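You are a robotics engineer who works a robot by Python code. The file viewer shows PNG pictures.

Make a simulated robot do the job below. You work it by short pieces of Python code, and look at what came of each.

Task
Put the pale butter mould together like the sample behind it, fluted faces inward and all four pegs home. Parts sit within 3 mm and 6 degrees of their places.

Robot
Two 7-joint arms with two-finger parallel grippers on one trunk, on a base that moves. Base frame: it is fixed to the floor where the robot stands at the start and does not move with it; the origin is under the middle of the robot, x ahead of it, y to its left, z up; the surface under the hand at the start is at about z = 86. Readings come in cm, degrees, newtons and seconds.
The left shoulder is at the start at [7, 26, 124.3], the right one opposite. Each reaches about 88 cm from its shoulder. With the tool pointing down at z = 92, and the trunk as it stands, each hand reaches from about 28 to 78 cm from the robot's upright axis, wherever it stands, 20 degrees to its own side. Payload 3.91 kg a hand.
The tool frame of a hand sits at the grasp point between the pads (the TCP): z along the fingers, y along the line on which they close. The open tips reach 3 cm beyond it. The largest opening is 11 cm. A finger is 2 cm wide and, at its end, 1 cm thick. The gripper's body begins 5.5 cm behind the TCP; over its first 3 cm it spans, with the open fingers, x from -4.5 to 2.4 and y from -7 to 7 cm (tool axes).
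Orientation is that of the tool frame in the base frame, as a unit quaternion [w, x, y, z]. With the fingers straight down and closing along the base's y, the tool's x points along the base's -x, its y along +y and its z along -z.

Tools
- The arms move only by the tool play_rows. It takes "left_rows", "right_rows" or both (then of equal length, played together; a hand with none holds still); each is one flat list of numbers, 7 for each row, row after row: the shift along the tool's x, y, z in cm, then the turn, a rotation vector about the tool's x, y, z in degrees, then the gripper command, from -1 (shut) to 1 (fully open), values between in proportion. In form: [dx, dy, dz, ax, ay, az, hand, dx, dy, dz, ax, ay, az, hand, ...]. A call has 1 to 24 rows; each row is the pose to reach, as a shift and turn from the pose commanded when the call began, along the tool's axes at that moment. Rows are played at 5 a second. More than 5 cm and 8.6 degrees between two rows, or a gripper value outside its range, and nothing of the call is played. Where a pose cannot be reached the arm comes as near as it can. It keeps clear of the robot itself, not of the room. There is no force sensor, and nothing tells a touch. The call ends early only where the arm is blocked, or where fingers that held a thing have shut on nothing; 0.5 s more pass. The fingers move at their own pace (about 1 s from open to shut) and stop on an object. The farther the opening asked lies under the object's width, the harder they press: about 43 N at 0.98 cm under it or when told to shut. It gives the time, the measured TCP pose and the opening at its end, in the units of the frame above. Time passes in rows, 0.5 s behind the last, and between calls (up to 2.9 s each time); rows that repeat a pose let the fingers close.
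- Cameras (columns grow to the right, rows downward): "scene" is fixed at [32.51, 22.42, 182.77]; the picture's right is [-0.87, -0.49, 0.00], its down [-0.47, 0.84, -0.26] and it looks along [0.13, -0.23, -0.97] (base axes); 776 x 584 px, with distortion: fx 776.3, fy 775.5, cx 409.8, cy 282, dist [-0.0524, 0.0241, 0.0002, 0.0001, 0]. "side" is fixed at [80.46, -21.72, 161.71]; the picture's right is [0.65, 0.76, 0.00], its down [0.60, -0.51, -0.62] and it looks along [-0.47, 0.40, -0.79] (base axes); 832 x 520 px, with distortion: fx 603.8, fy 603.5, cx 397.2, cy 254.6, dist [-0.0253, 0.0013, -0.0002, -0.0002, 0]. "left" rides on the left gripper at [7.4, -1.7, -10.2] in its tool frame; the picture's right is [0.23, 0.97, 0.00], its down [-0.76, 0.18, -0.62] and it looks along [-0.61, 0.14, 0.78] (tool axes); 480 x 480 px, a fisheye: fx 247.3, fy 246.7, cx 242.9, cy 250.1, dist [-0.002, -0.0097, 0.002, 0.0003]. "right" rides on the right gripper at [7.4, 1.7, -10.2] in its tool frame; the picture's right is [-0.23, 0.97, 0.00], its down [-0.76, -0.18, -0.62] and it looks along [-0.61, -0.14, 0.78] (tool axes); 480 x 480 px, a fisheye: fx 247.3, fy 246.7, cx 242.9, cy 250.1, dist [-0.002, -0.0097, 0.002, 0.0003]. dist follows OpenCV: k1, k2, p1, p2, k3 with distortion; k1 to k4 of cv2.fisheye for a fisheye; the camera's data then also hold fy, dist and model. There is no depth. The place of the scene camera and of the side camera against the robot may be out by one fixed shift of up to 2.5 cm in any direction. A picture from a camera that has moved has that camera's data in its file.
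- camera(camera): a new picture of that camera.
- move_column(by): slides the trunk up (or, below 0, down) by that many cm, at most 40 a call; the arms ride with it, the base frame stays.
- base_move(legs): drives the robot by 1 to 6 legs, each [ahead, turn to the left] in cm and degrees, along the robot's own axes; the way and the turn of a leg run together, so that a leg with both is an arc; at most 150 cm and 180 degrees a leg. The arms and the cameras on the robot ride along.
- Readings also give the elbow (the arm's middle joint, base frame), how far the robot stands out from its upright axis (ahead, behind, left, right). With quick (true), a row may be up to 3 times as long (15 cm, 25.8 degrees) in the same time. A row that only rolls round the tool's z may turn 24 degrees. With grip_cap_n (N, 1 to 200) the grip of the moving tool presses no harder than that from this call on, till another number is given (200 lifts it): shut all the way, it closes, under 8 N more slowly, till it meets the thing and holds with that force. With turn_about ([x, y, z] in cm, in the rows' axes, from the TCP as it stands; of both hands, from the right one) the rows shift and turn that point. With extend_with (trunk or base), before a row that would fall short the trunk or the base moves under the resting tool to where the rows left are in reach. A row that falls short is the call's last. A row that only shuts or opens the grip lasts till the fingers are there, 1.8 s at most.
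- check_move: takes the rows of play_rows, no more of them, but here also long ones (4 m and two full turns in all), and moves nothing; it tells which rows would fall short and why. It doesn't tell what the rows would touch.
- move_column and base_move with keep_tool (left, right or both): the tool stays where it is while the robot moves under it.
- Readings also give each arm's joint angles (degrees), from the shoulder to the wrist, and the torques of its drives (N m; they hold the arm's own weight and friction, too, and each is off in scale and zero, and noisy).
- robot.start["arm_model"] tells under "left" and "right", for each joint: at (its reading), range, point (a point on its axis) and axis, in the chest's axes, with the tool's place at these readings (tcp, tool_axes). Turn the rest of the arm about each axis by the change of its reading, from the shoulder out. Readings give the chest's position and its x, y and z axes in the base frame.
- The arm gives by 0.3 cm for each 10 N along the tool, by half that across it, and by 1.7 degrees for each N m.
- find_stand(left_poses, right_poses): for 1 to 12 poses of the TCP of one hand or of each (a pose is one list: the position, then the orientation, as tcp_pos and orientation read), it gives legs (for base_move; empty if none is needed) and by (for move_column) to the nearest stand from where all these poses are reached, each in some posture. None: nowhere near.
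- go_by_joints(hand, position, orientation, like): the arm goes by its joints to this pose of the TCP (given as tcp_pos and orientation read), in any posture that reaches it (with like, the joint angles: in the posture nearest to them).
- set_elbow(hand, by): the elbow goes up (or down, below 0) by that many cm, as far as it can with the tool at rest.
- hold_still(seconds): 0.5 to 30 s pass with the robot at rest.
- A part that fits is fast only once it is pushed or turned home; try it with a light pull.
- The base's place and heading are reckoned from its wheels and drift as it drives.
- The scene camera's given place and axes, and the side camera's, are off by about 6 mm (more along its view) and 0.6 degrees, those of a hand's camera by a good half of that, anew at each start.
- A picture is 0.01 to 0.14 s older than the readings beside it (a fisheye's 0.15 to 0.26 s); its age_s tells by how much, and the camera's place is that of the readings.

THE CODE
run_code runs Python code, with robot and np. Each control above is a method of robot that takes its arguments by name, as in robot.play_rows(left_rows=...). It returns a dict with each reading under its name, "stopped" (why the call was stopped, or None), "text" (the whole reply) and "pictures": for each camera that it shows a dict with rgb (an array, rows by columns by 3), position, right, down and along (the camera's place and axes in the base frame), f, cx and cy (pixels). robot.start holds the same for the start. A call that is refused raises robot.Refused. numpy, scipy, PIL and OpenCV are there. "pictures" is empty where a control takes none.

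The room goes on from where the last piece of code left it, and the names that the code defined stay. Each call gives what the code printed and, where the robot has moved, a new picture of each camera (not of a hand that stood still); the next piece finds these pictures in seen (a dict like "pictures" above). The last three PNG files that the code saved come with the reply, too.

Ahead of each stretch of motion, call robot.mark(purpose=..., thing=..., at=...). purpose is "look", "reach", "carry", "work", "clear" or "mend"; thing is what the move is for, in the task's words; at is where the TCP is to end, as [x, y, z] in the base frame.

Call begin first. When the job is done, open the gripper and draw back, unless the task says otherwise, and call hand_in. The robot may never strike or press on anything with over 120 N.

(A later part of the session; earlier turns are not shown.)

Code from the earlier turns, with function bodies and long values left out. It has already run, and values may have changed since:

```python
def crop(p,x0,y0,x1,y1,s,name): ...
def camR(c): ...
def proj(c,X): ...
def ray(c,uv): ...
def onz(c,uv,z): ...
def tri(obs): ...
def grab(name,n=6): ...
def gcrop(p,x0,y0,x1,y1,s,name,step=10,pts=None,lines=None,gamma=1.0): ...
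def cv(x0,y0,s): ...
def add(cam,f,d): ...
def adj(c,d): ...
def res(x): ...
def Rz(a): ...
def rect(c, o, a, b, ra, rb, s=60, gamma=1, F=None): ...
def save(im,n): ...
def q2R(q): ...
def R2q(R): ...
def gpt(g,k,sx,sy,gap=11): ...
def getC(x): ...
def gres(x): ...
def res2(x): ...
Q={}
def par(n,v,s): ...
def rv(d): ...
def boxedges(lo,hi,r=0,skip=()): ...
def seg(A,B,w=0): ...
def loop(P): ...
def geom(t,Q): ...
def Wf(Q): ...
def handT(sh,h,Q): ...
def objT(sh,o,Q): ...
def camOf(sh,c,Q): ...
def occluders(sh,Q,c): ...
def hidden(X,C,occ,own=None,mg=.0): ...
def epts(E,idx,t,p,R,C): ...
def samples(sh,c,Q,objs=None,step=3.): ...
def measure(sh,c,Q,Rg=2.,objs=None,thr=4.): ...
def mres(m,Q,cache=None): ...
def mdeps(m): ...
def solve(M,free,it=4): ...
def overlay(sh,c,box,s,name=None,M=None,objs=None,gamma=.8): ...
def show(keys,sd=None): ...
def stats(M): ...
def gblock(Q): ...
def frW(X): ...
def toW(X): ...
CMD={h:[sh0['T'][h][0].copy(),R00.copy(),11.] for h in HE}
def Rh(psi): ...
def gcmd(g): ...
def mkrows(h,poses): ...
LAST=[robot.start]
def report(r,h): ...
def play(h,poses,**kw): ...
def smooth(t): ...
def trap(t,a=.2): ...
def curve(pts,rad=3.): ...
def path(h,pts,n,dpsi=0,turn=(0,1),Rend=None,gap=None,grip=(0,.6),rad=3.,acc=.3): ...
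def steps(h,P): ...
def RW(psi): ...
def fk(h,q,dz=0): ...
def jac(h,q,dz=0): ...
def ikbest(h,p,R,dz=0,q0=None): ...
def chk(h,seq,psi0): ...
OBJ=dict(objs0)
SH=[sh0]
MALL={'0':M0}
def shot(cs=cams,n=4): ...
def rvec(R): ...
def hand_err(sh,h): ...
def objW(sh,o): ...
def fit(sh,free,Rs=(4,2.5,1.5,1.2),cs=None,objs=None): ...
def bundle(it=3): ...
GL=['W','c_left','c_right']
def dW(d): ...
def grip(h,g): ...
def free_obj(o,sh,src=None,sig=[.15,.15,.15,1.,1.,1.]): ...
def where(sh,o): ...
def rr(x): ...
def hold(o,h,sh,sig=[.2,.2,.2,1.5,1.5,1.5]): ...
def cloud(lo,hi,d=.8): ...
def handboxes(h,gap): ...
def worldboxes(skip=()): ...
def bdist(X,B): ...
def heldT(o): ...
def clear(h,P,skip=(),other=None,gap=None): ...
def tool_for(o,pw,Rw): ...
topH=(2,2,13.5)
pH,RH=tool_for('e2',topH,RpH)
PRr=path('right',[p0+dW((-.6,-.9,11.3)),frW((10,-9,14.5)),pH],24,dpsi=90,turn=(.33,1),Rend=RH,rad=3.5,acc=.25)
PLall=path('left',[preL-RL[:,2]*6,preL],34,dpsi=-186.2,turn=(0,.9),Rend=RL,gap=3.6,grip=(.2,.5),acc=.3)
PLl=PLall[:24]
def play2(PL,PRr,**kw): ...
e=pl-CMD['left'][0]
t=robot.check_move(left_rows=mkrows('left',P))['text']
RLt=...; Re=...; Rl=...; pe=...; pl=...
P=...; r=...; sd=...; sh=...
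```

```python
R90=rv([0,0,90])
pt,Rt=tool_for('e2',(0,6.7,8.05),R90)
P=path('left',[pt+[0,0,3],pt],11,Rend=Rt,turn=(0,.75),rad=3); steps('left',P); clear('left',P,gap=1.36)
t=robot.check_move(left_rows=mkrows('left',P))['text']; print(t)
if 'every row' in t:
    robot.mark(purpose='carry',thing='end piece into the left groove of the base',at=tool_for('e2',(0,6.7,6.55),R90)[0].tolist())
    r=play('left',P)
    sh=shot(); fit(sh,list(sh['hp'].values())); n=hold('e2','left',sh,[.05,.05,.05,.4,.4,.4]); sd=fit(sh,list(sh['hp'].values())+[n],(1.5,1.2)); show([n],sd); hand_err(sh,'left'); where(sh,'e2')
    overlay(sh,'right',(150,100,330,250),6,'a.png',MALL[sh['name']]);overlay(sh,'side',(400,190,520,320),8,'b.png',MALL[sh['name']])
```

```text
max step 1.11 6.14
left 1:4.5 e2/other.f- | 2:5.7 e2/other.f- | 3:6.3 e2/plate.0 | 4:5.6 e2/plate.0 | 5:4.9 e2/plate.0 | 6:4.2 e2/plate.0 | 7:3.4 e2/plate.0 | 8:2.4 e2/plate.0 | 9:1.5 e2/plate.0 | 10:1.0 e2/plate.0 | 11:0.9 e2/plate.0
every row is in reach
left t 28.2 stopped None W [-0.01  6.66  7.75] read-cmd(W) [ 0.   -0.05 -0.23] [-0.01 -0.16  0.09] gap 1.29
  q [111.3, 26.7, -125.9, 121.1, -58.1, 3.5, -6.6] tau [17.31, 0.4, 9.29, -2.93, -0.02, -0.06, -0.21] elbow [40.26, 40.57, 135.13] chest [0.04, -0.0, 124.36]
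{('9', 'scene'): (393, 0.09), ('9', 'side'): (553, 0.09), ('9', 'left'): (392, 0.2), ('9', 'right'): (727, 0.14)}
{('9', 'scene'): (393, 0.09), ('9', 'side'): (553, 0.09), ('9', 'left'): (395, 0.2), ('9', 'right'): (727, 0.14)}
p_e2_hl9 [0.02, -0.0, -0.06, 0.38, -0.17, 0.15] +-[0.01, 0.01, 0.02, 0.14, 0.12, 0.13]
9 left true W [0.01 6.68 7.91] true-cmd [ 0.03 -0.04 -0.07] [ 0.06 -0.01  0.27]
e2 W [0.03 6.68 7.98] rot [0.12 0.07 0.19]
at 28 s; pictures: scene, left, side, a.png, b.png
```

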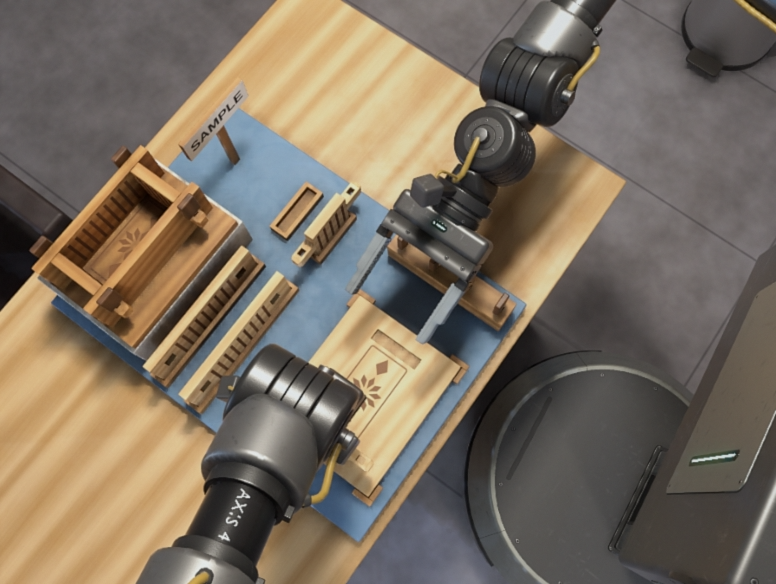

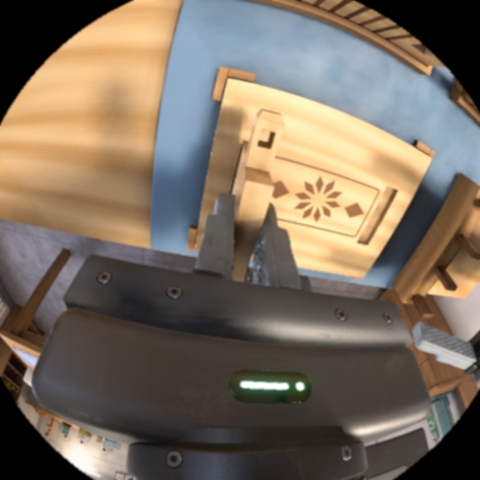

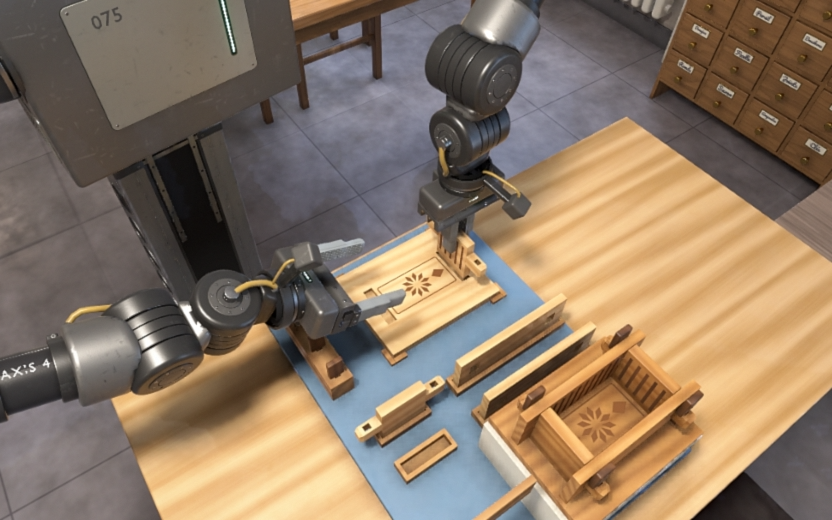

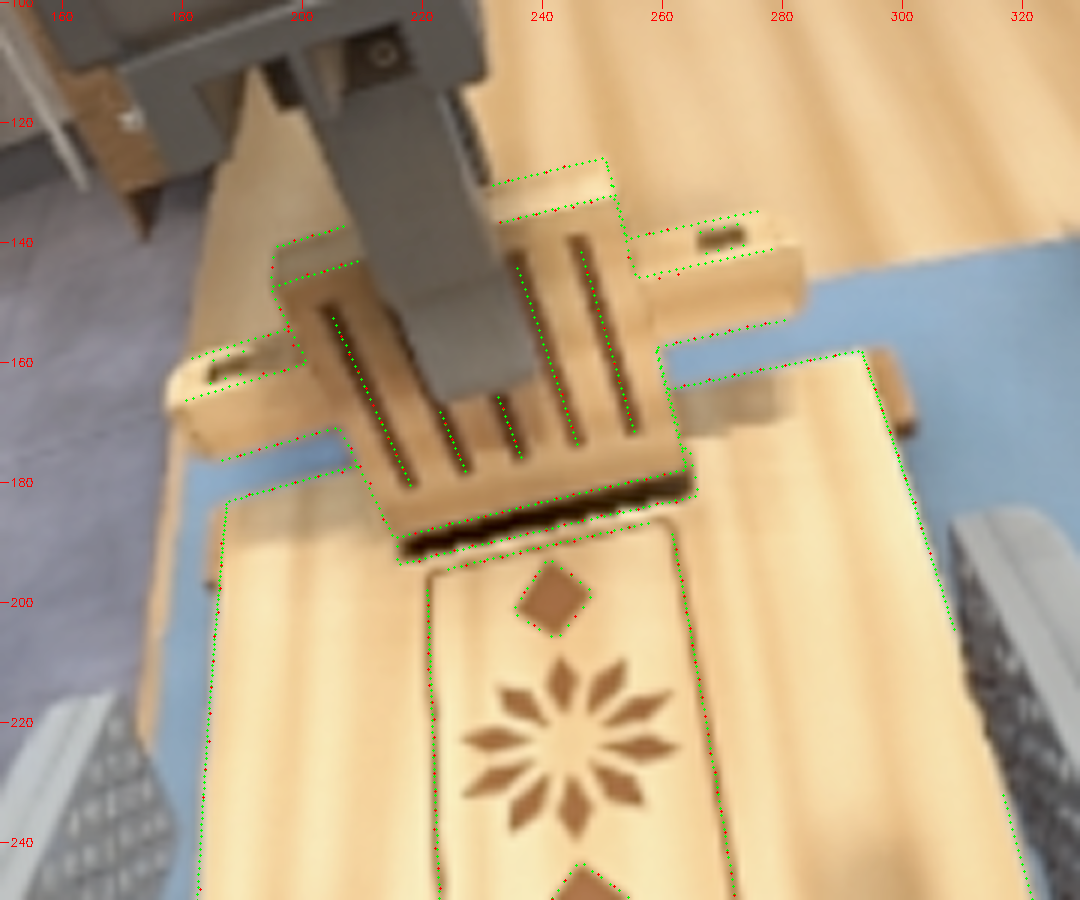

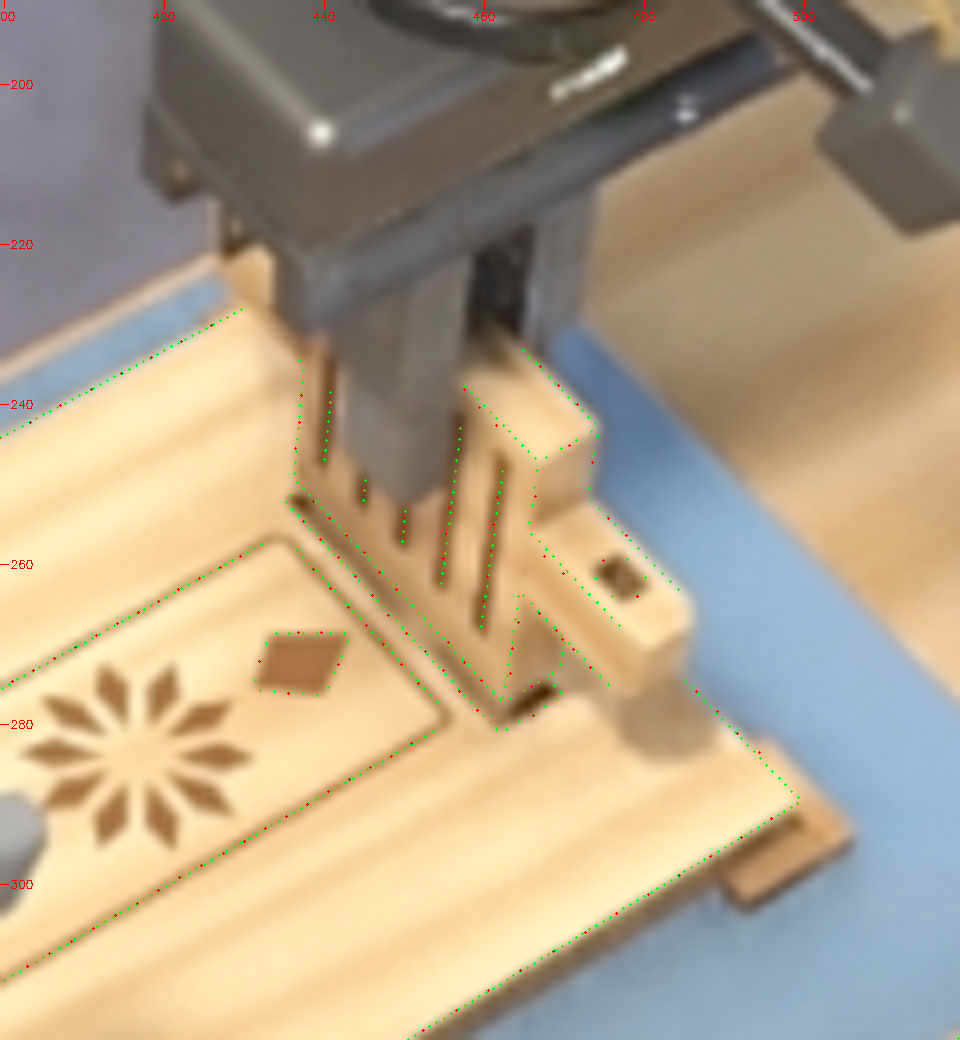

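```python
P=path('left',[CMD['left'][0]+dW((-.02,.01,-1.68))],5)
r=play('left',P)
def meas(o,h,Rs=(2.5,1.5,1.2),sig=[.08,.08,.15,.6,.6,.6]):
    global sh
    sh=shot(); fit(sh,list(sh['hp'].values()),objs=[k for k in OBJ if k!=o]); n=hold(o,h,sh,sig); sd=fit(sh,list(sh['hp'].values())+[n],Rs); show([n],sd); hand_err(sh,h); where(sh,o)
meas('e2','left')
overlay(sh,'right',(150,100,330,250),6,'a.png',MALL[sh['name']]);gcrop(sh['pics']['side'],400,190,520,320,8,'b.png')
```

```text
left t 29.4 stopped None W [-0.12  6.68  6.53] read-cmd(W) [-0.09 -0.04  0.23] [ 0.21 -0.03  0.09] gap 1.29
  q [109.4, 26.2, -126.3, 120.3, -57.8, 1.9, -7.0] tau [14.04, 0.33, 7.58, -2.2, 0.25, 0.01, -0.15] elbow [40.68, 40.65, 134.15] chest [0.01, 0.05, 124.36]
{('10', 'scene'): (404, 0.09), ('10', 'side'): (508, 0.09), ('10', 'left'): (320, 0.2), ('10', 'right'): (634, 0.13)}
{('10', 'scene'): (404, 0.09), ('10', 'side'): (539, 0.09), ('10', 'left'): (375, 0.19), ('10', 'right'): (700, 0.15)}
p_e2_hl10 [0.02, 0.01, -0.05, 0.16, -0.23, -0.06] +-[0.01, 0.01, 0.02, 0.23, 0.16, 0.15]
10 left true W [-0.08  6.67  6.53] true-cmd [-0.05 -0.05  0.23] [0.21 0.01 0.2 ]
e2 W [-0.06  6.66  6.59] rot [0.04 0.15 0.34]
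at 29 s; pictures: scene, left, side, a.png, b.png
```

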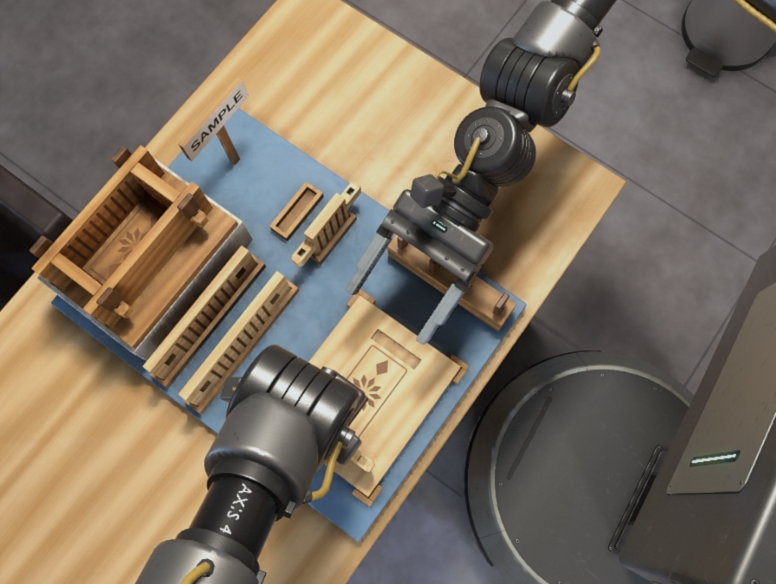

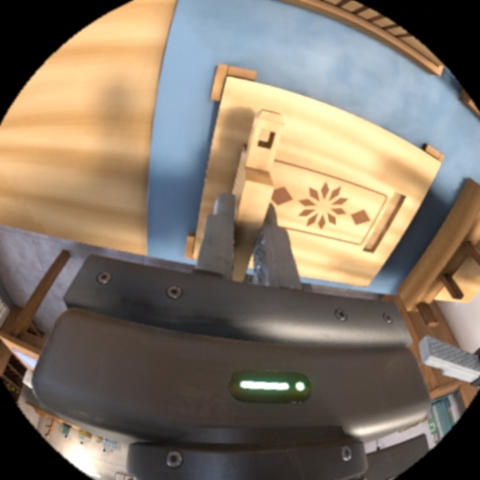

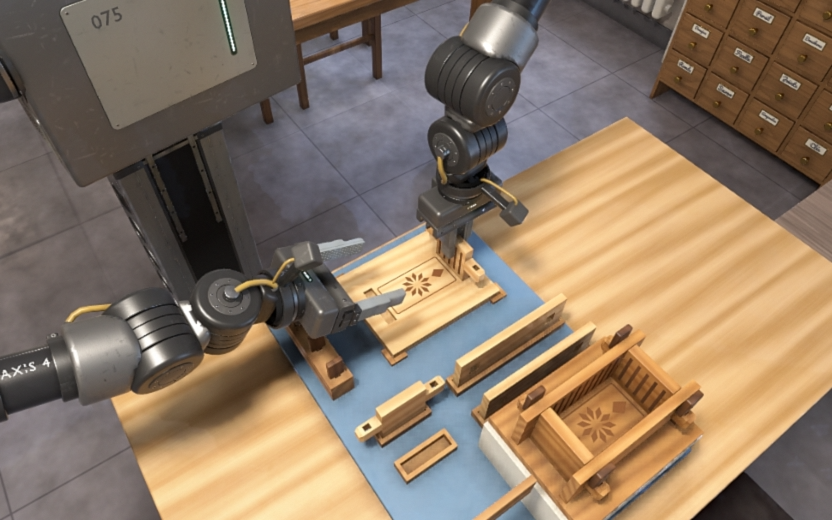

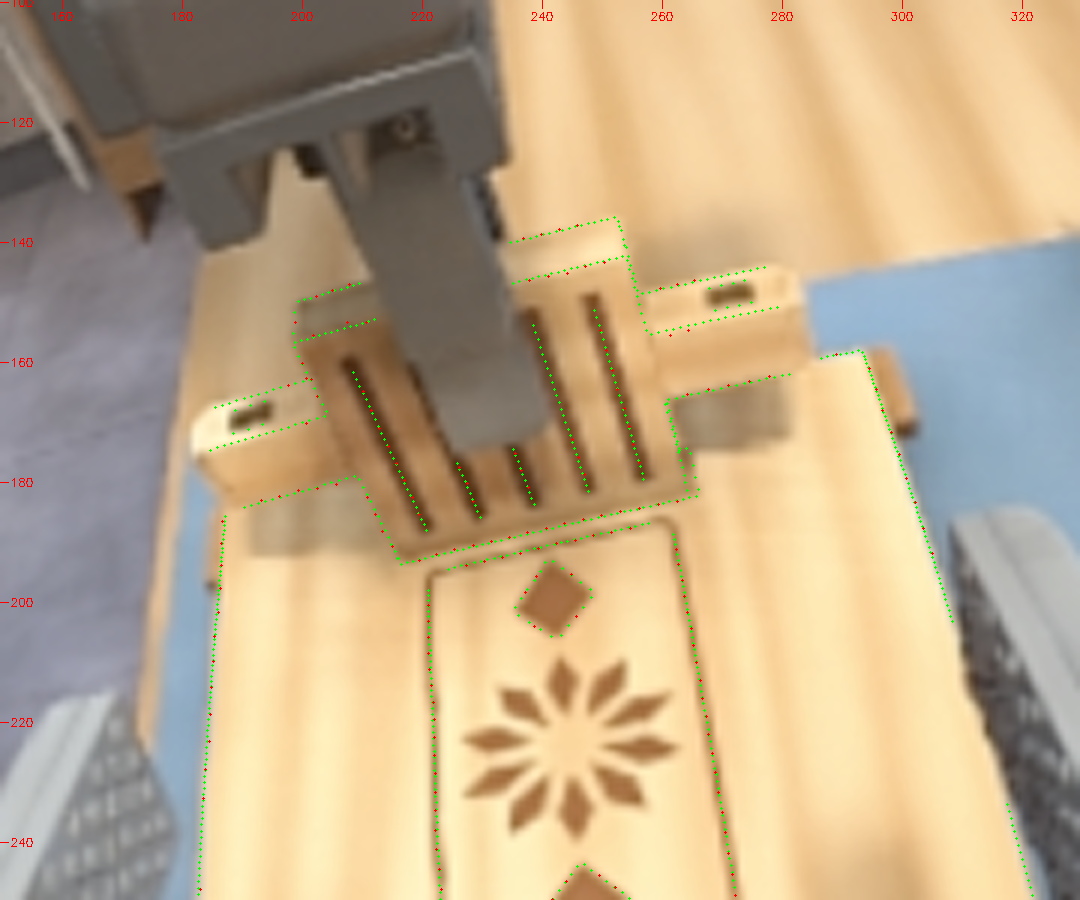

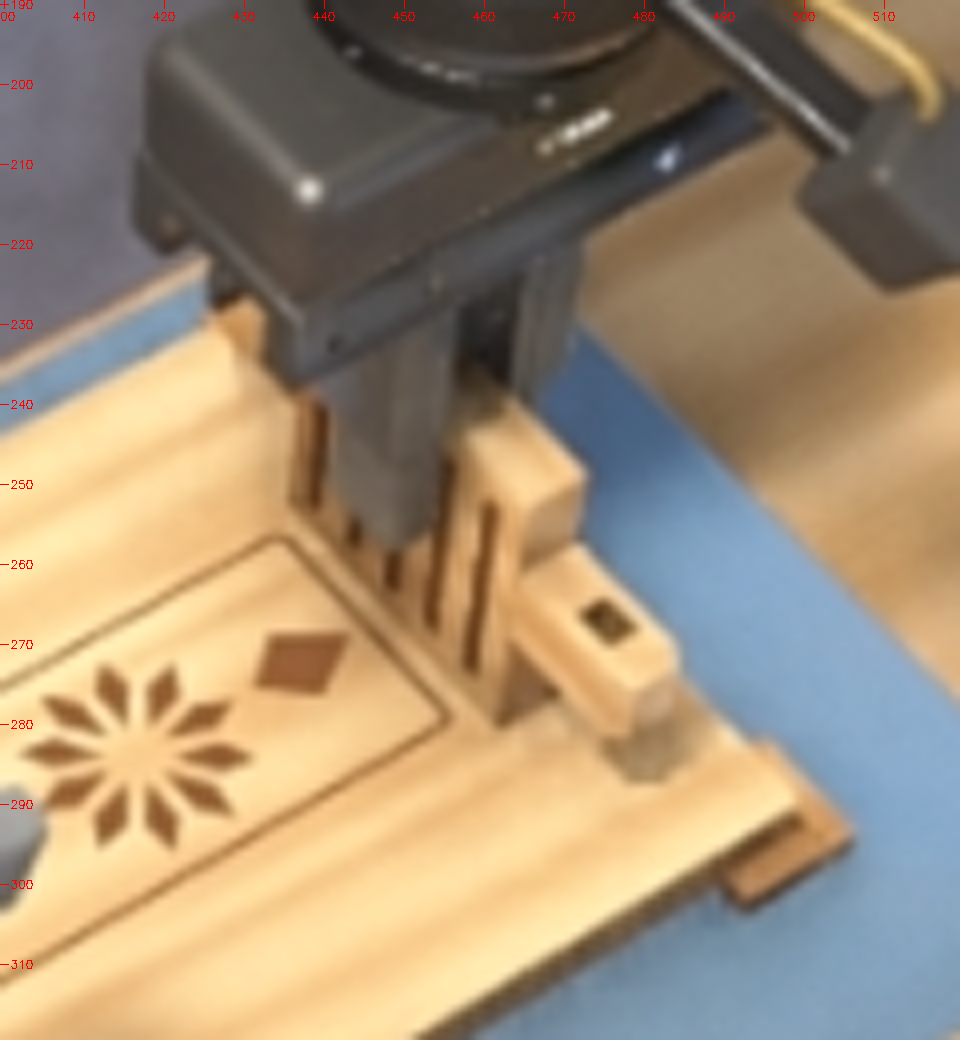

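```python
def release(o,sig=[.1,.1,.1,.7,.7,.7]):
    p,R=objW(SH[-1],o); R0=np.round(R); n='p_'+o+'_r'+SH[-1]['name']
    par(n,[*p,*rvec(R@R0.T)],sig); OBJ[o]=(OBJ[o][0],n,'W',R0); return n
robot.mark(purpose='clear',thing='end piece in the left groove',at=frW((7,12,17)).tolist())
r=play('left',grip('left',3.4)); ne2=release('e2')
PL=path('left',[CMD['left'][0]+[0,0,8],frW((7,12,17))],14,dpsi=30,turn=(.45,1),rad=3.5)
PRr=path('right',[frW((12,-14,15.5)),frW((16.02,-14.02,15)),frW((16.02,-14.02,11.7))],14,Rend=RW(-90),turn=(0,.85),gap=3.4,rad=3)
steps('left',PL);steps('right',PRr); clear('left',PL,other=PRr); clear('right',PRr,other=PL)
t=robot.check_move(right_rows=mkrows('right',PRr),left_rows=mkrows('left',PL))['text']; print(t)
```

```text
left t 30.4 stopped None W [-0.03  6.7   6.29] read-cmd(W) [-0.   -0.02 -0.01] [ 0.21 -0.03 -0.03] gap 3.39
  q [109.1, 26.2, -126.4, 120.2, -57.7, 1.6, -7.1] tau [17.31, 0.35, 9.47, -2.75, -0.06, -0.01, -0.18] elbow [40.4, 40.71, 133.85] chest [0.05, 0.05, 124.34]
max step 1.66 4.43
max step 1.82 6.57
left 1:1.0 f+/e2.0 | 2:1.0 F+/e2.0 | 3:1.0 f+/e2.0 | 4:1.0 f+/e2.0 | 5:1.8 f+/e2.0 | 6:3.3 f+/e2.0 | 7:4.6 f+/e2.0 | 8:5.5 f+/e2.0 | 9:6.0 f+/e2.0 | 10:6.6 f+/e2.0 | 11:7.3 f+/e2.0 | 12:8.1 f+/e2.0 | 13:8.6 f+/e2.0 | 14:8.8 f+/e2.0
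right 1:4.9 box/k2.0 | 2:5.8 box/k2.0 | 3:6.9 box/k1.0 | 4:7.6 f+/e1.0 | 5:6.8 f+/e1.0 | 6:6.2 f+/e1.0 | 7:6.0 f+/e1.0 | 8:5.9 f+/e1.0 | 9:5.9 f+/e1.0 | 10:5.6 f+/e1.0 | 11:4.5 f+/e1.0 | 12:3.5 f-/e1.0 | 13:2.9 f-/e1.0 | 14:2.7 f-/e1.0
every row is in reach
at 30 s; pictures: scene, left, side
```

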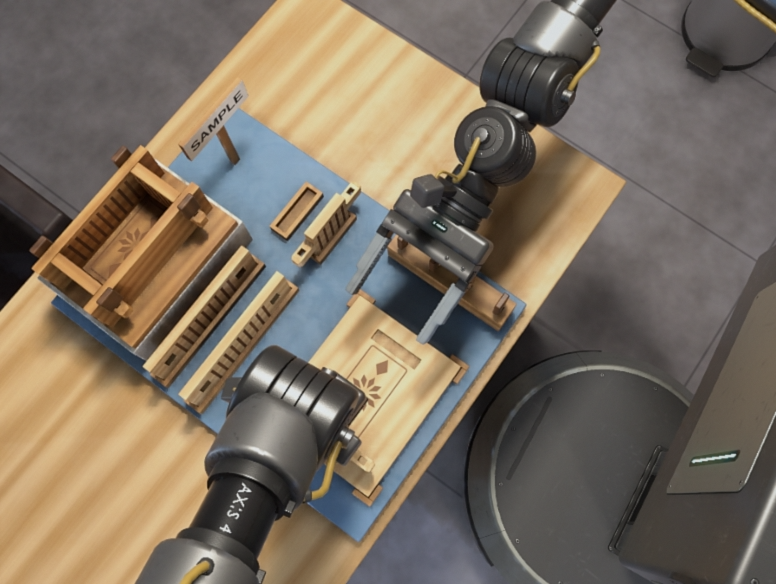

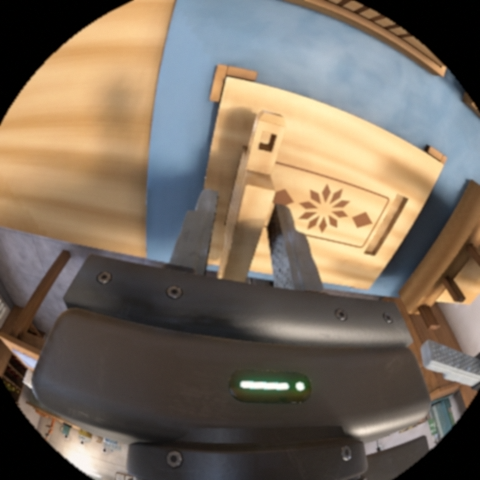

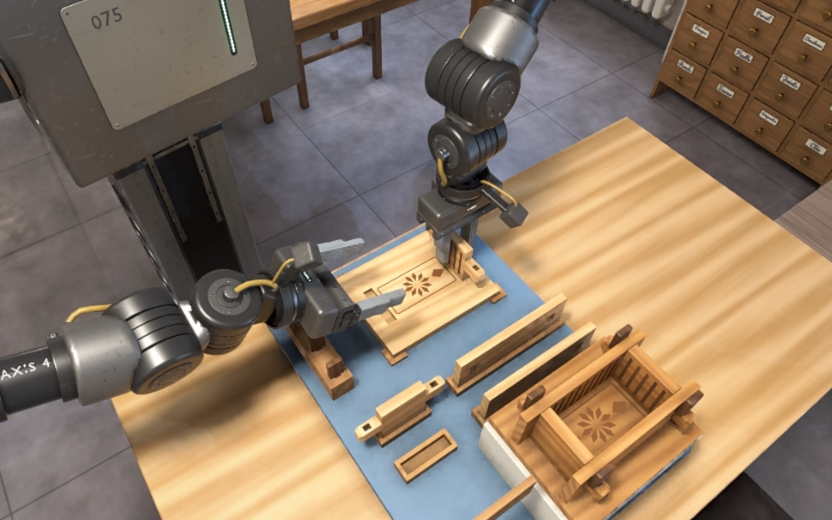

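```python
robot.mark(purpose='reach',thing='second end piece of the pale butter mould',at=frW((16.02,-14.02,6.2)).tolist())
r=play2(PL,PRr)
sh=shot(); sd=fit(sh,list(sh['hp'].values())+[ne2]); hand_err(sh,'right');hand_err(sh,'left'); where(sh,'e2'); where(sh,'e1')
```

```text
left t 33.6 stopped None W [ 6.99 12.03 16.83] read-cmd(W) [-0.01  0.03 -0.17] [-0.28 -0.05 -0.07] gap 3.39
  q [119.7, 30.4, -123.7, 105.3, -65.9, 19.8, 5.4] tau [17.07, -0.93, 9.26, -4.48, -0.02, 0.05, -0.08] elbow [37.08, 42.92, 139.44] chest [-0.05, -0.11, 124.48]
right t 33.6 stopped None W [ 15.75 -14.08  11.56] read-cmd(W) [-0.27 -0.06 -0.14] [0.23 0.26 0.07] gap 3.36
  q [109.9, -6.9, -126.6, 72.0, -57.6, 30.5, -92.6] tau [30.84, 2.0, 3.53, -7.16, -0.09, -0.09, -0.03] elbow [42.73, -19.0, 135.29] chest [-0.05, -0.11, 124.48]
{('11', 'scene'): (528, 0.1), ('11', 'side'): (327, 0.09), ('11', 'left'): (359, 0.21), ('11', 'right'): (533, 0.22)}
11 right true W [ 15.84 -14.06  11.61] true-cmd [-0.18 -0.04 -0.09] [0.15 0.23 0.  ]
11 left true W [ 7.05 12.   16.84] true-cmd [ 0.05  0.   -0.16] [-0.31  0.04  0.02]
e2 W [-0.06  6.67  6.57] rot [-0.06  0.11  0.1 ]
e1 W [ 16.02 -14.02   6.19] rot [-0.04  0.13 -0.04]
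at 34 s; pictures: scene, right, left, side
```

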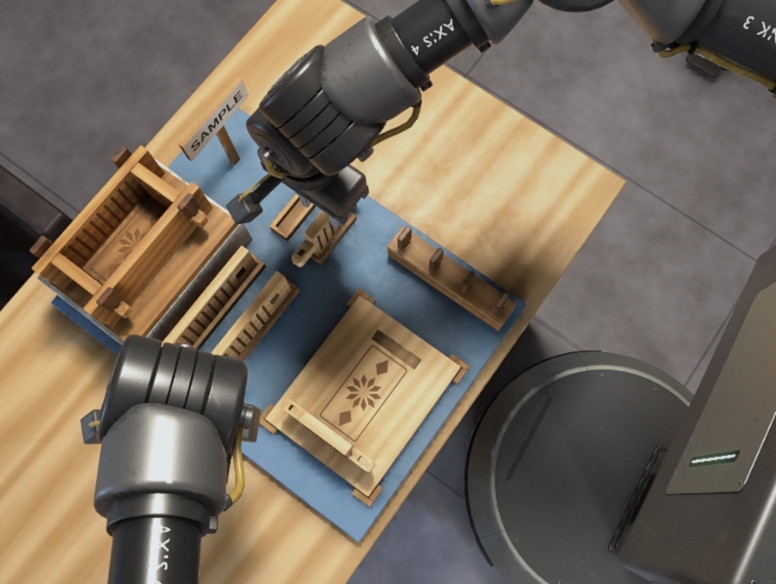

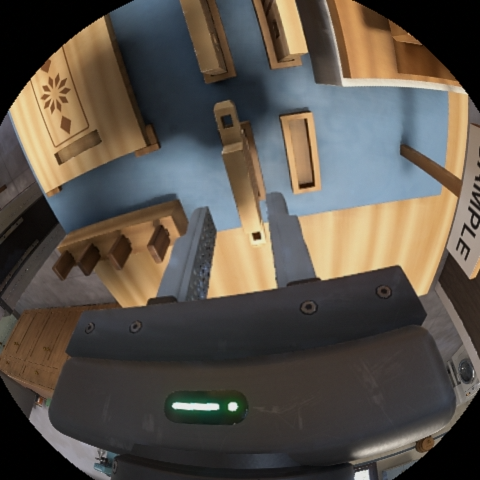

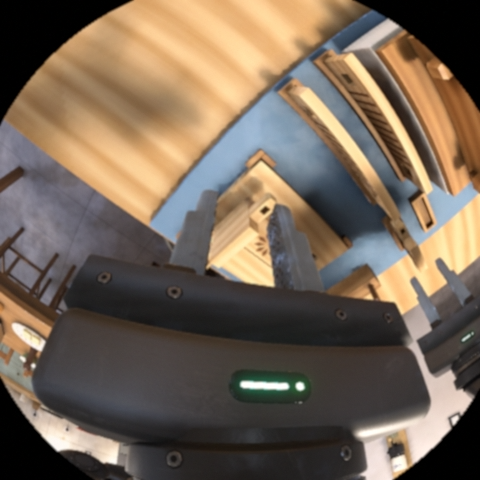

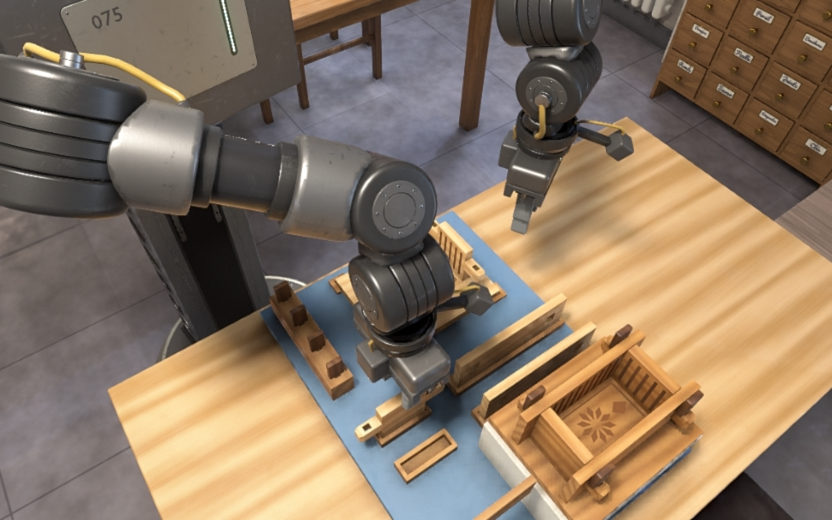

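```python
P=path('right',[CMD['right'][0]+dW((.1,.03,-5.45))],5)
r=play('right',P)
def centre_and_close(o,h,lim=.3):
    global sh
    sh=shot(); fit(sh,list(sh['hp'].values())); hand_err(sh,h)
    pe,Re=objT(sh,o,Q); pl,Rl=handT(sh,h,Q); d=(pe-pl)@Rl; Rr=Rl.T@Re
    print('part in tool',np.round(d,2),np.round(rvec(Rr@np.round(Rr).T),2))
    if abs(d[1])<lim:
        return play(h,[(CMD[h][0]+CMD[h][1]@[0,d[1]*.7,0],CMD[h][1],0)])
r=centre_and_close('e1','right')
meas('e1','right',(4,2.5,1.5,1.2),[.2,.2,.2,1.5,1.5,1.5])
```

```text
right t 35.0 stopped None W [ 15.99 -14.15   6.19] read-cmd(W) [-0.13 -0.16 -0.06] [0.23 0.26 0.07] gap 3.36
  q [102.9, -7.0, -126.2, 68.9, -58.0, 25.2, -94.8] tau [31.77, 1.33, 3.94, -6.41, -0.19, -0.06, -0.08] elbow [43.76, -18.75, 130.94] chest [-0.03, -0.12, 124.45]
{('12', 'scene'): (488, 0.1), ('12', 'side'): (249, 0.08), ('12', 'left'): (353, 0.24), ('12', 'right'): (556, 0.24)}
12 right true W [ 15.95 -14.23   6.44] true-cmd [-0.17 -0.24  0.19] [0.09 0.37 0.03]
part in tool [0.21 0.08 0.25] [-0.25 -0.14  0.07]
right t 35.7 stopped None W [ 16.14 -14.18   6.29] read-cmd(W) [-0.03 -0.19  0.04] [0.23 0.26 0.07] gap 1.31
  q [103.0, -7.1, -126.3, 68.7, -58.0, 25.3, -94.9] tau [31.79, 0.07, 3.7, -7.34, -0.22, 0.06, -0.1] elbow [43.76, -18.75, 130.94] chest [-0.04, -0.12, 124.45]
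{('13', 'scene'): (457, 0.1), ('13', 'side'): (220, 0.08), ('13', 'left'): (342, 0.25), ('13', 'right'): (432, 0.19)}
{('13', 'scene'): (484, 0.11), ('13', 'side'): (242, 0.09), ('13', 'left'): (354, 0.25), ('13', 'right'): (516, 0.21)}
p_e1_hr13 [0.12, -0.04, -0.01, -0.15, 0.15, 0.17] +-[0.01, 0.01, 0.03, 0.16, 0.31, 0.13]
13 right true W [ 16.03 -14.13   6.19] true-cmd [-0.14 -0.14 -0.06] [ 0.11  0.19 -0.03]
e1 W [ 15.99 -14.01   6.19] rot [ 0.26  0.04 -0.19]
at 36 s; pictures: scene, right, side
```

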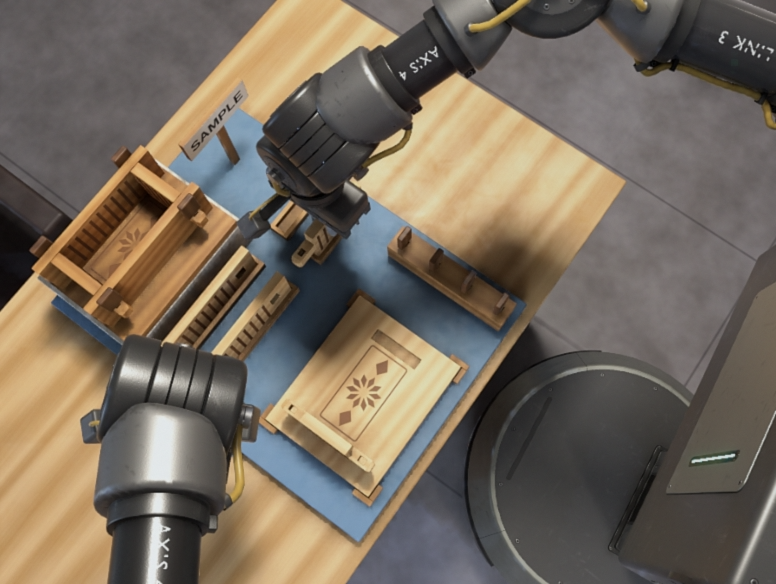

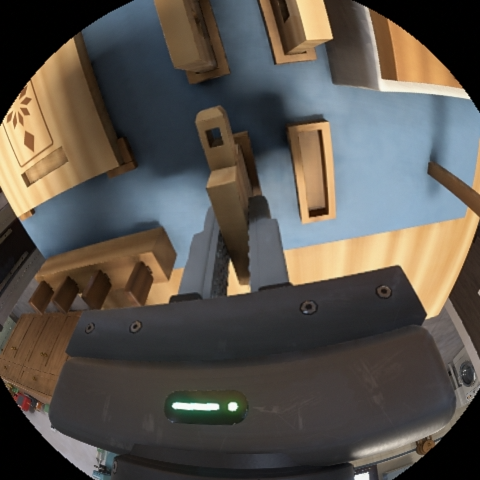

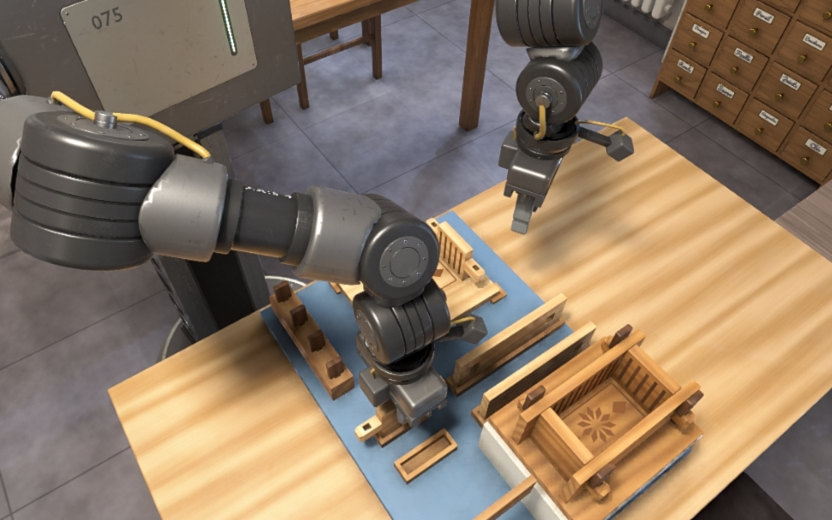

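```python
Rm90=rv([0,0,-90])
pt,Rt=tool_for('e1',(0.1,-6.62,8.05),Rm90)
P=path('right',[CMD['right'][0]+[0,0,4.1],pt+[0,0,2.3],pt],18,dpsi=-90,Rend=Rt,turn=(.22,.92),rad=2,acc=.25); steps('right',P); clear('right',P,gap=1.36,skip=['te1'])
print([np.round(toW(p[0]),1).tolist() for p in P[:6]])
t=robot.check_move(right_rows=mkrows('right',P))['text']; print(t)
if 'every row' in t:
    robot.mark(purpose='carry',thing='second end piece into the right groove of the base',at=tool_for('e1',(0,-6.7,6.55),Rm90)[0].tolist())
    r=play('right',P)
    meas('e1','right')
    overlay(sh,'right',(100,60,380,320),4,'a.png',MALL[sh['name']]);overlay(sh,'side',(320,230,440,360),8,'b.png',MALL[sh['name']])
```

```text
max step 1.69 8.1
right 1:0.6 e1/table | 2:1.1 e1/table | 3:2.1 e1/table | 4:2.2 e1/s1.0 | 5:2.0 e1/s1.0 | 6:1.6 e1/s1.0 | 7:1.6 e1/s1.0 | 8:1.0 e1/k1.0 | 9:1.6 e1/k1.0 | 10:2.5 e1/k2.0 | 11:3.2 e1/plate.0 | 12:3.2 e1/plate.0 | 13:3.2 e1/plate.0 | 14:3.1 e1/plate.0 | 15:2.5 e1/plate.0 | 16:1.6 e1/plate.0 | 17:1.0 e1/plate.0 | 18:0.9 e1/plate.0
[[16.2, -14.0, 6.4], [16.2, -14.0, 7.0], [16.2, -14.0, 7.9], [16.0, -13.9, 9.2], [15.0, -13.4, 10.3], [13.4, -12.8, 10.3]]
every row is in reach
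right t 39.7 stopped None W [-0.57 -6.74  8.06] read-cmd(W) [-0.55 -0.08  0.02] [-0.28  0.18  0.22] gap 1.3
  q [100.9, -12.1, -106.3, 91.7, -71.0, 10.6, 19.7] tau [25.46, 2.07, 5.03, -4.67, -0.14, -0.05, 0.0] elbow [43.02, -15.33, 130.35] chest [-0.03, -0.12, 124.45]
{('14', 'scene'): (275, 0.09), ('14', 'side'): (533, 0.1), ('14', 'left'): (348, 0.24), ('14', 'right'): (530, 0.18)}
{('14', 'scene'): (276, 0.09), ('14', 'side'): (543, 0.11), ('14', 'left'): (351, 0.24), ('14', 'right'): (623, 0.2)}
p_e1_hr14 [0.15, -0.01, -0.03, -0.15, -0.18, -0.11] +-[0.01, 0.01, 0.04, 0.2, 0.33, 0.17]
14 right true W [-0.37 -6.82  8.07] true-cmd [-0.35 -0.16  0.03] [-0.16  0.41  0.21]
e1 W [-0.21 -6.81  8.1 ] rot [-0.16  0.74  0.48]
at 40 s; pictures: scene, right, side, a.png, b.png
```

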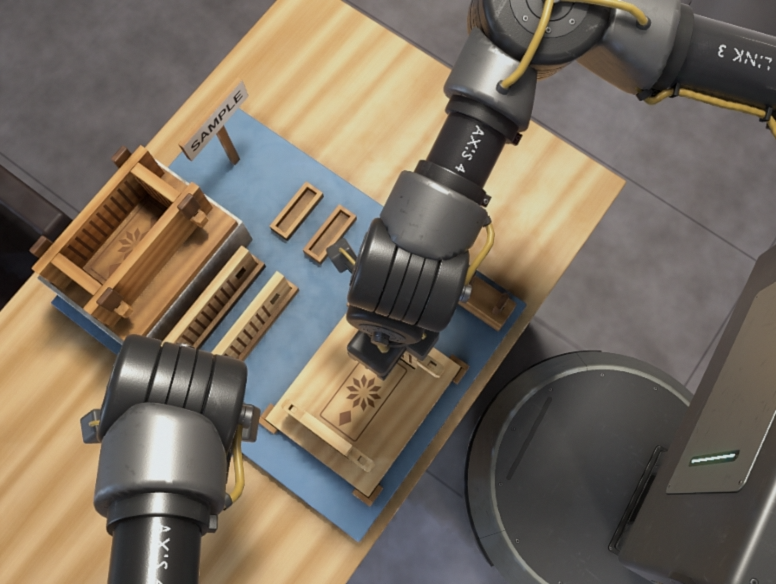

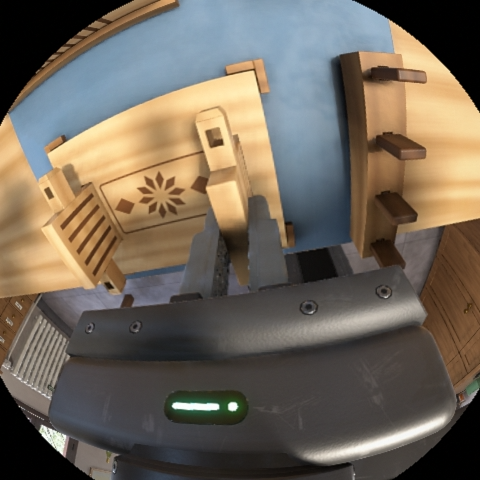

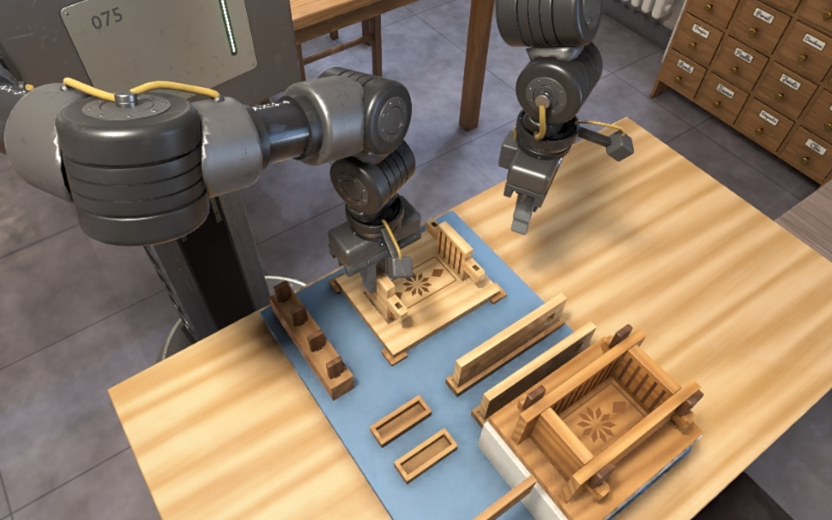

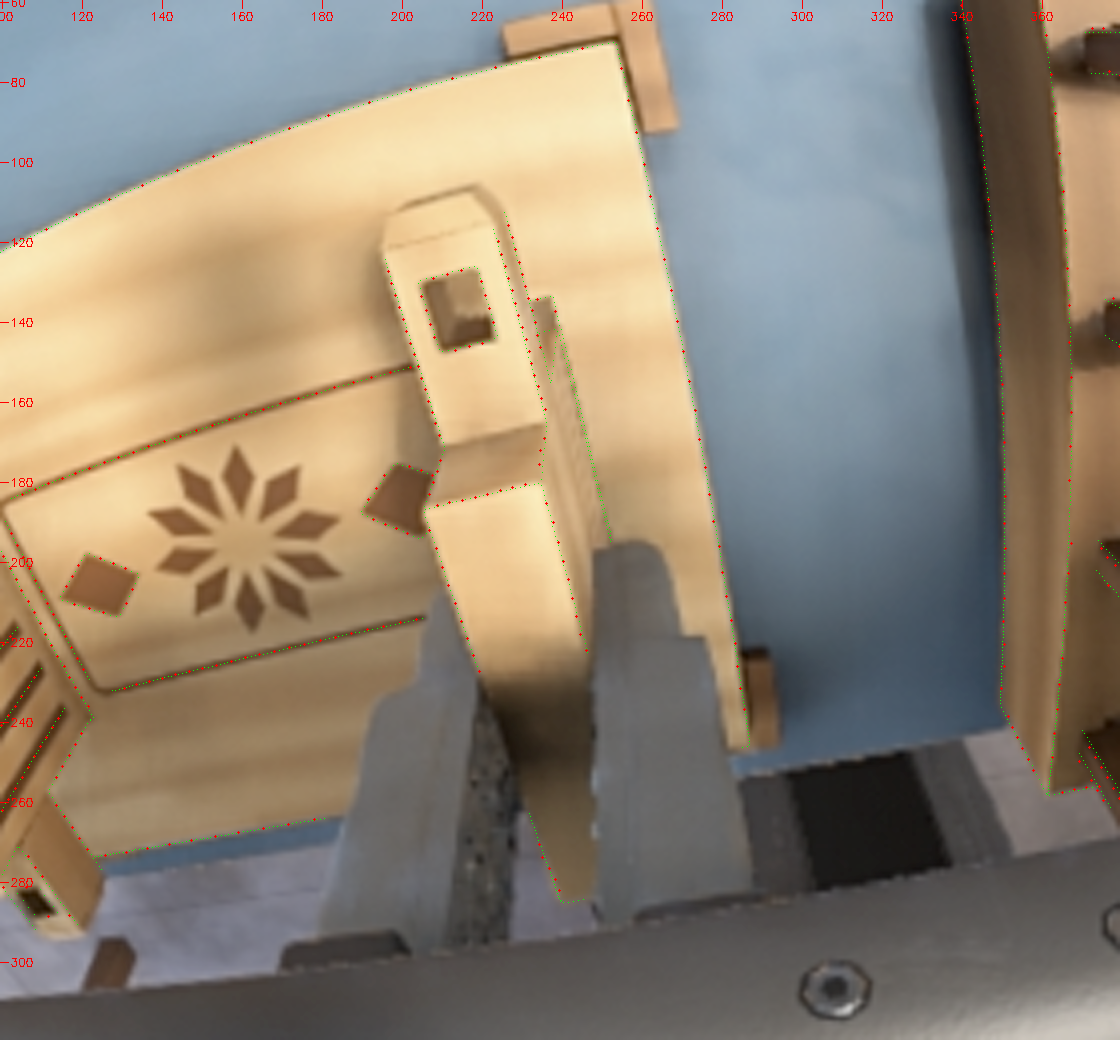

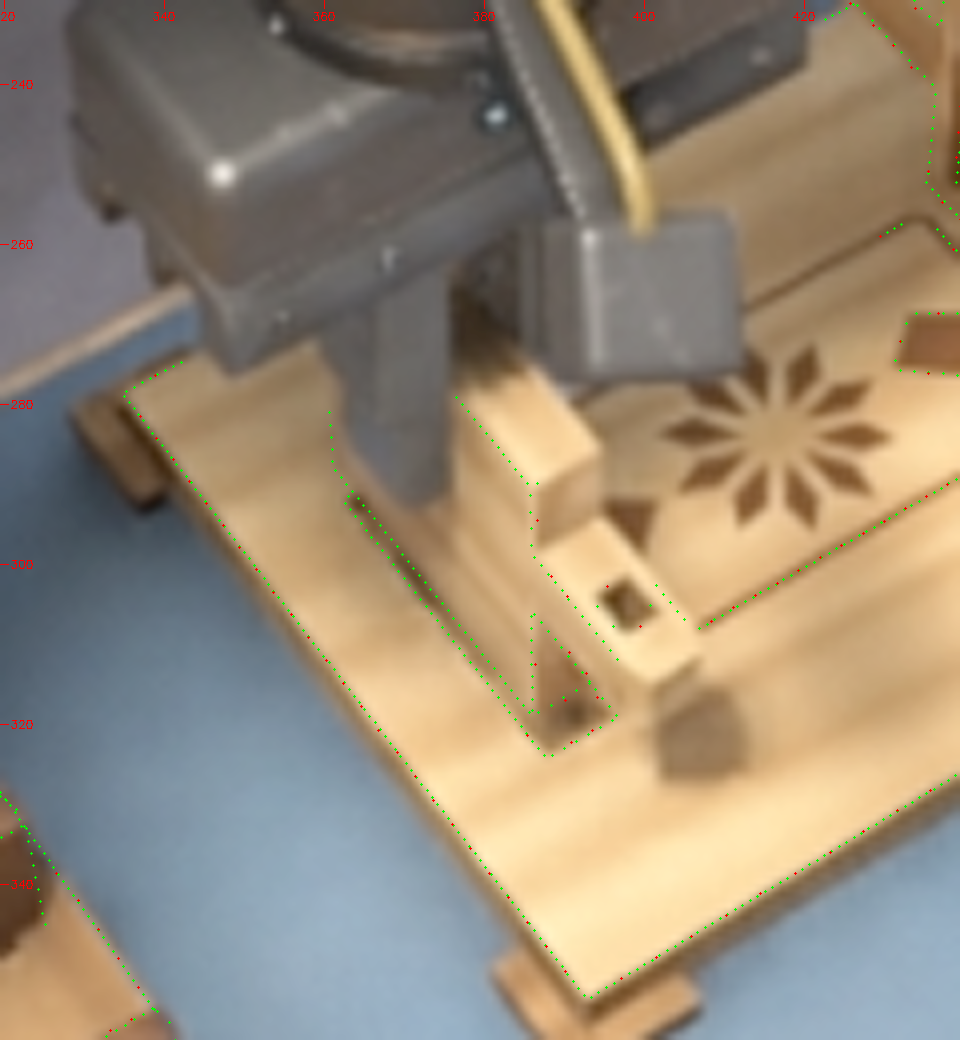

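```python
def nudge(h,dp,dr=(0,0,0),n=3,lead=True):
    p0,R0,g=CMD[h]; dp=np.array(dp,float); P=[]
    for i in range(1,n+1):
        t=float(trap(i/n,.3)); a=min(1,t*1.8) if lead else t
        P.append((p0+dW((dp[0]*a,dp[1]*a,dp[2]*t)),rv(dW(dr)*a)@R0,g))
    return P
r=play('right',nudge('right',(.21,.11,-.6),(.15,-.5,-.4)))
meas('e1','right',sig=[.04,.04,.05,.3,.3,.3])
p,R=objW(sh,'e1'); print('bottom',np.round(p+R@[0,0,-7.22],2))
```

```text
right t 40.7 stopped None W [-0.18 -6.66  7.51] read-cmd(W) [-0.37 -0.11  0.07] [-0.06  0.25  0.16] gap 1.3
  q [100.2, -12.1, -106.8, 91.1, -70.5, 9.4, 19.7] tau [26.03, 1.77, 5.19, -4.05, -0.12, -0.08, -0.03] elbow [43.21, -14.9, 130.01] chest [-0.05, -0.11, 124.45]
{('15', 'scene'): (274, 0.09), ('15', 'side'): (530, 0.1), ('15', 'left'): (343, 0.21), ('15', 'right'): (529, 0.18)}
{('15', 'scene'): (274, 0.09), ('15', 'side'): (539, 0.1), ('15', 'left'): (347, 0.21), ('15', 'right'): (651, 0.2)}
p_e1_hr15 [0.15, -0.01, -0.02, 0.01, -0.33, -0.03] +-[0.01, 0.01, 0.03, 0.08, 0.23, 0.1]
15 right true W [ 0.01 -6.69  7.46] true-cmd [-0.18 -0.14  0.02] [0.1  0.38 0.19]
e1 W [ 0.16 -6.68  7.49] rot [ 0.41  0.36 -0.02]
bottom [ 0.12 -6.62  0.27]
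at 41 s; pictures: scene, right, side
```

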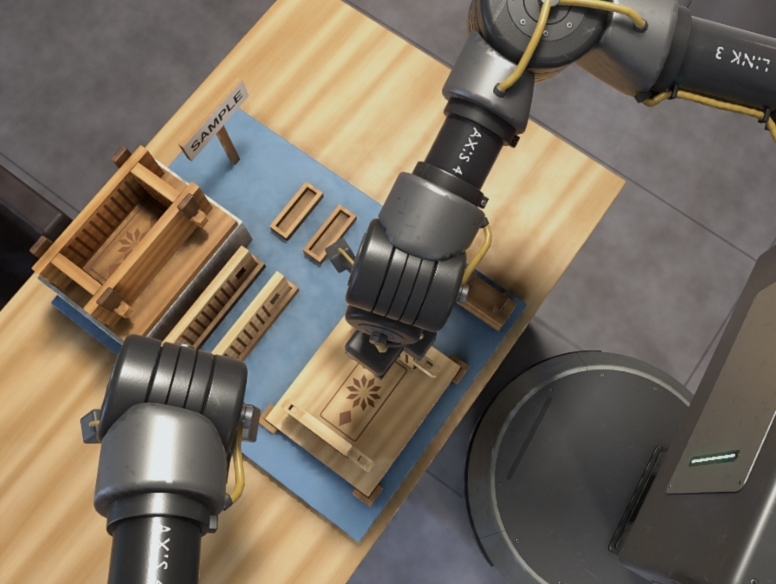

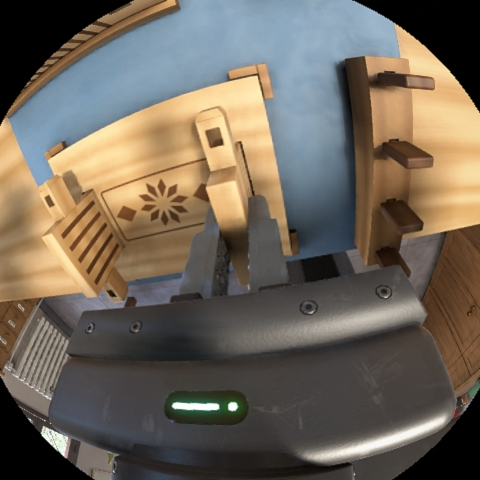

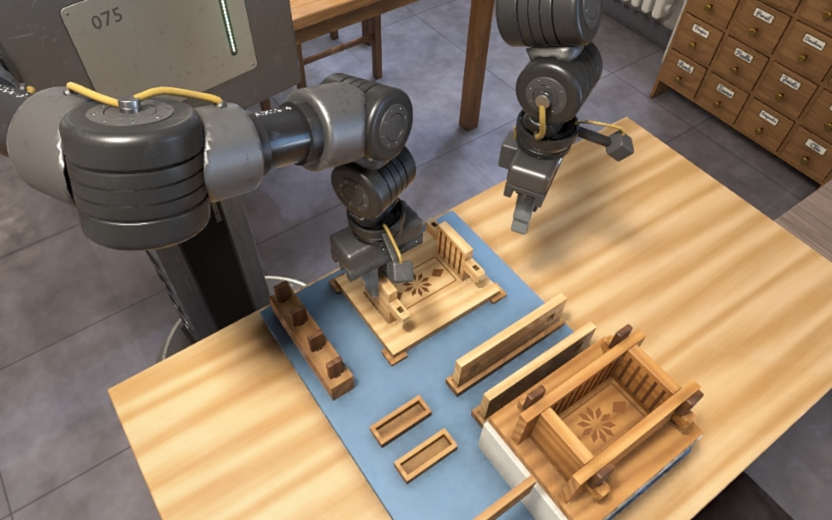

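```python
def insert(h,dxy,zs,dr=(0,0,0)):
    p0,R0,g=CMD[h]
    return [(p0+dW((dxy[0],dxy[1],z)),rv(dW(dr))@R0,g) for z in zs]
r=play('right',insert('right',(-.11,-.05),(-.05,-.25,-.6,-.95,-1.1),(-.2,0,0)))
meas('e1','right')
p,R=objW(sh,'e1'); print('bottom',np.round(p+R@[0,0,-7.22],2))
```

```text
right t 42.0 stopped None W [-0.19 -6.8   6.61] read-cmd(W) [-0.27 -0.2   0.27] [0.36 0.26 0.28] gap 1.3
  q [99.3, -12.1, -107.5, 91.2, -70.1, 8.4, 19.6] tau [21.26, 0.57, 3.42, -3.89, -0.09, 0.05, -0.16] elbow [43.03, -15.24, 129.44] chest [-0.14, 0.05, 124.36]
{('16', 'scene'): (286, 0.08), ('16', 'side'): (532, 0.1), ('16', 'left'): (347, 0.25), ('16', 'right'): (539, 0.18)}
{('16', 'scene'): (286, 0.08), ('16', 'side'): (541, 0.1), ('16', 'left'): (354, 0.25), ('16', 'right'): (632, 0.21)}
p_e1_hr16 [0.16, -0.01, -0.07, -0.08, -0.76, -0.14] +-[0.01, 0.01, 0.04, 0.19, 0.36, 0.16]
16 right true W [-0.11 -6.83  6.58] true-cmd [-0.18 -0.23  0.23] [0.37 0.3  0.23]
e1 W [ 0.06 -6.82  6.65] rot [0.4  0.7  0.14]
bottom [-0.03 -6.77 -0.57]
at 42 s; pictures: scene, right, side
```

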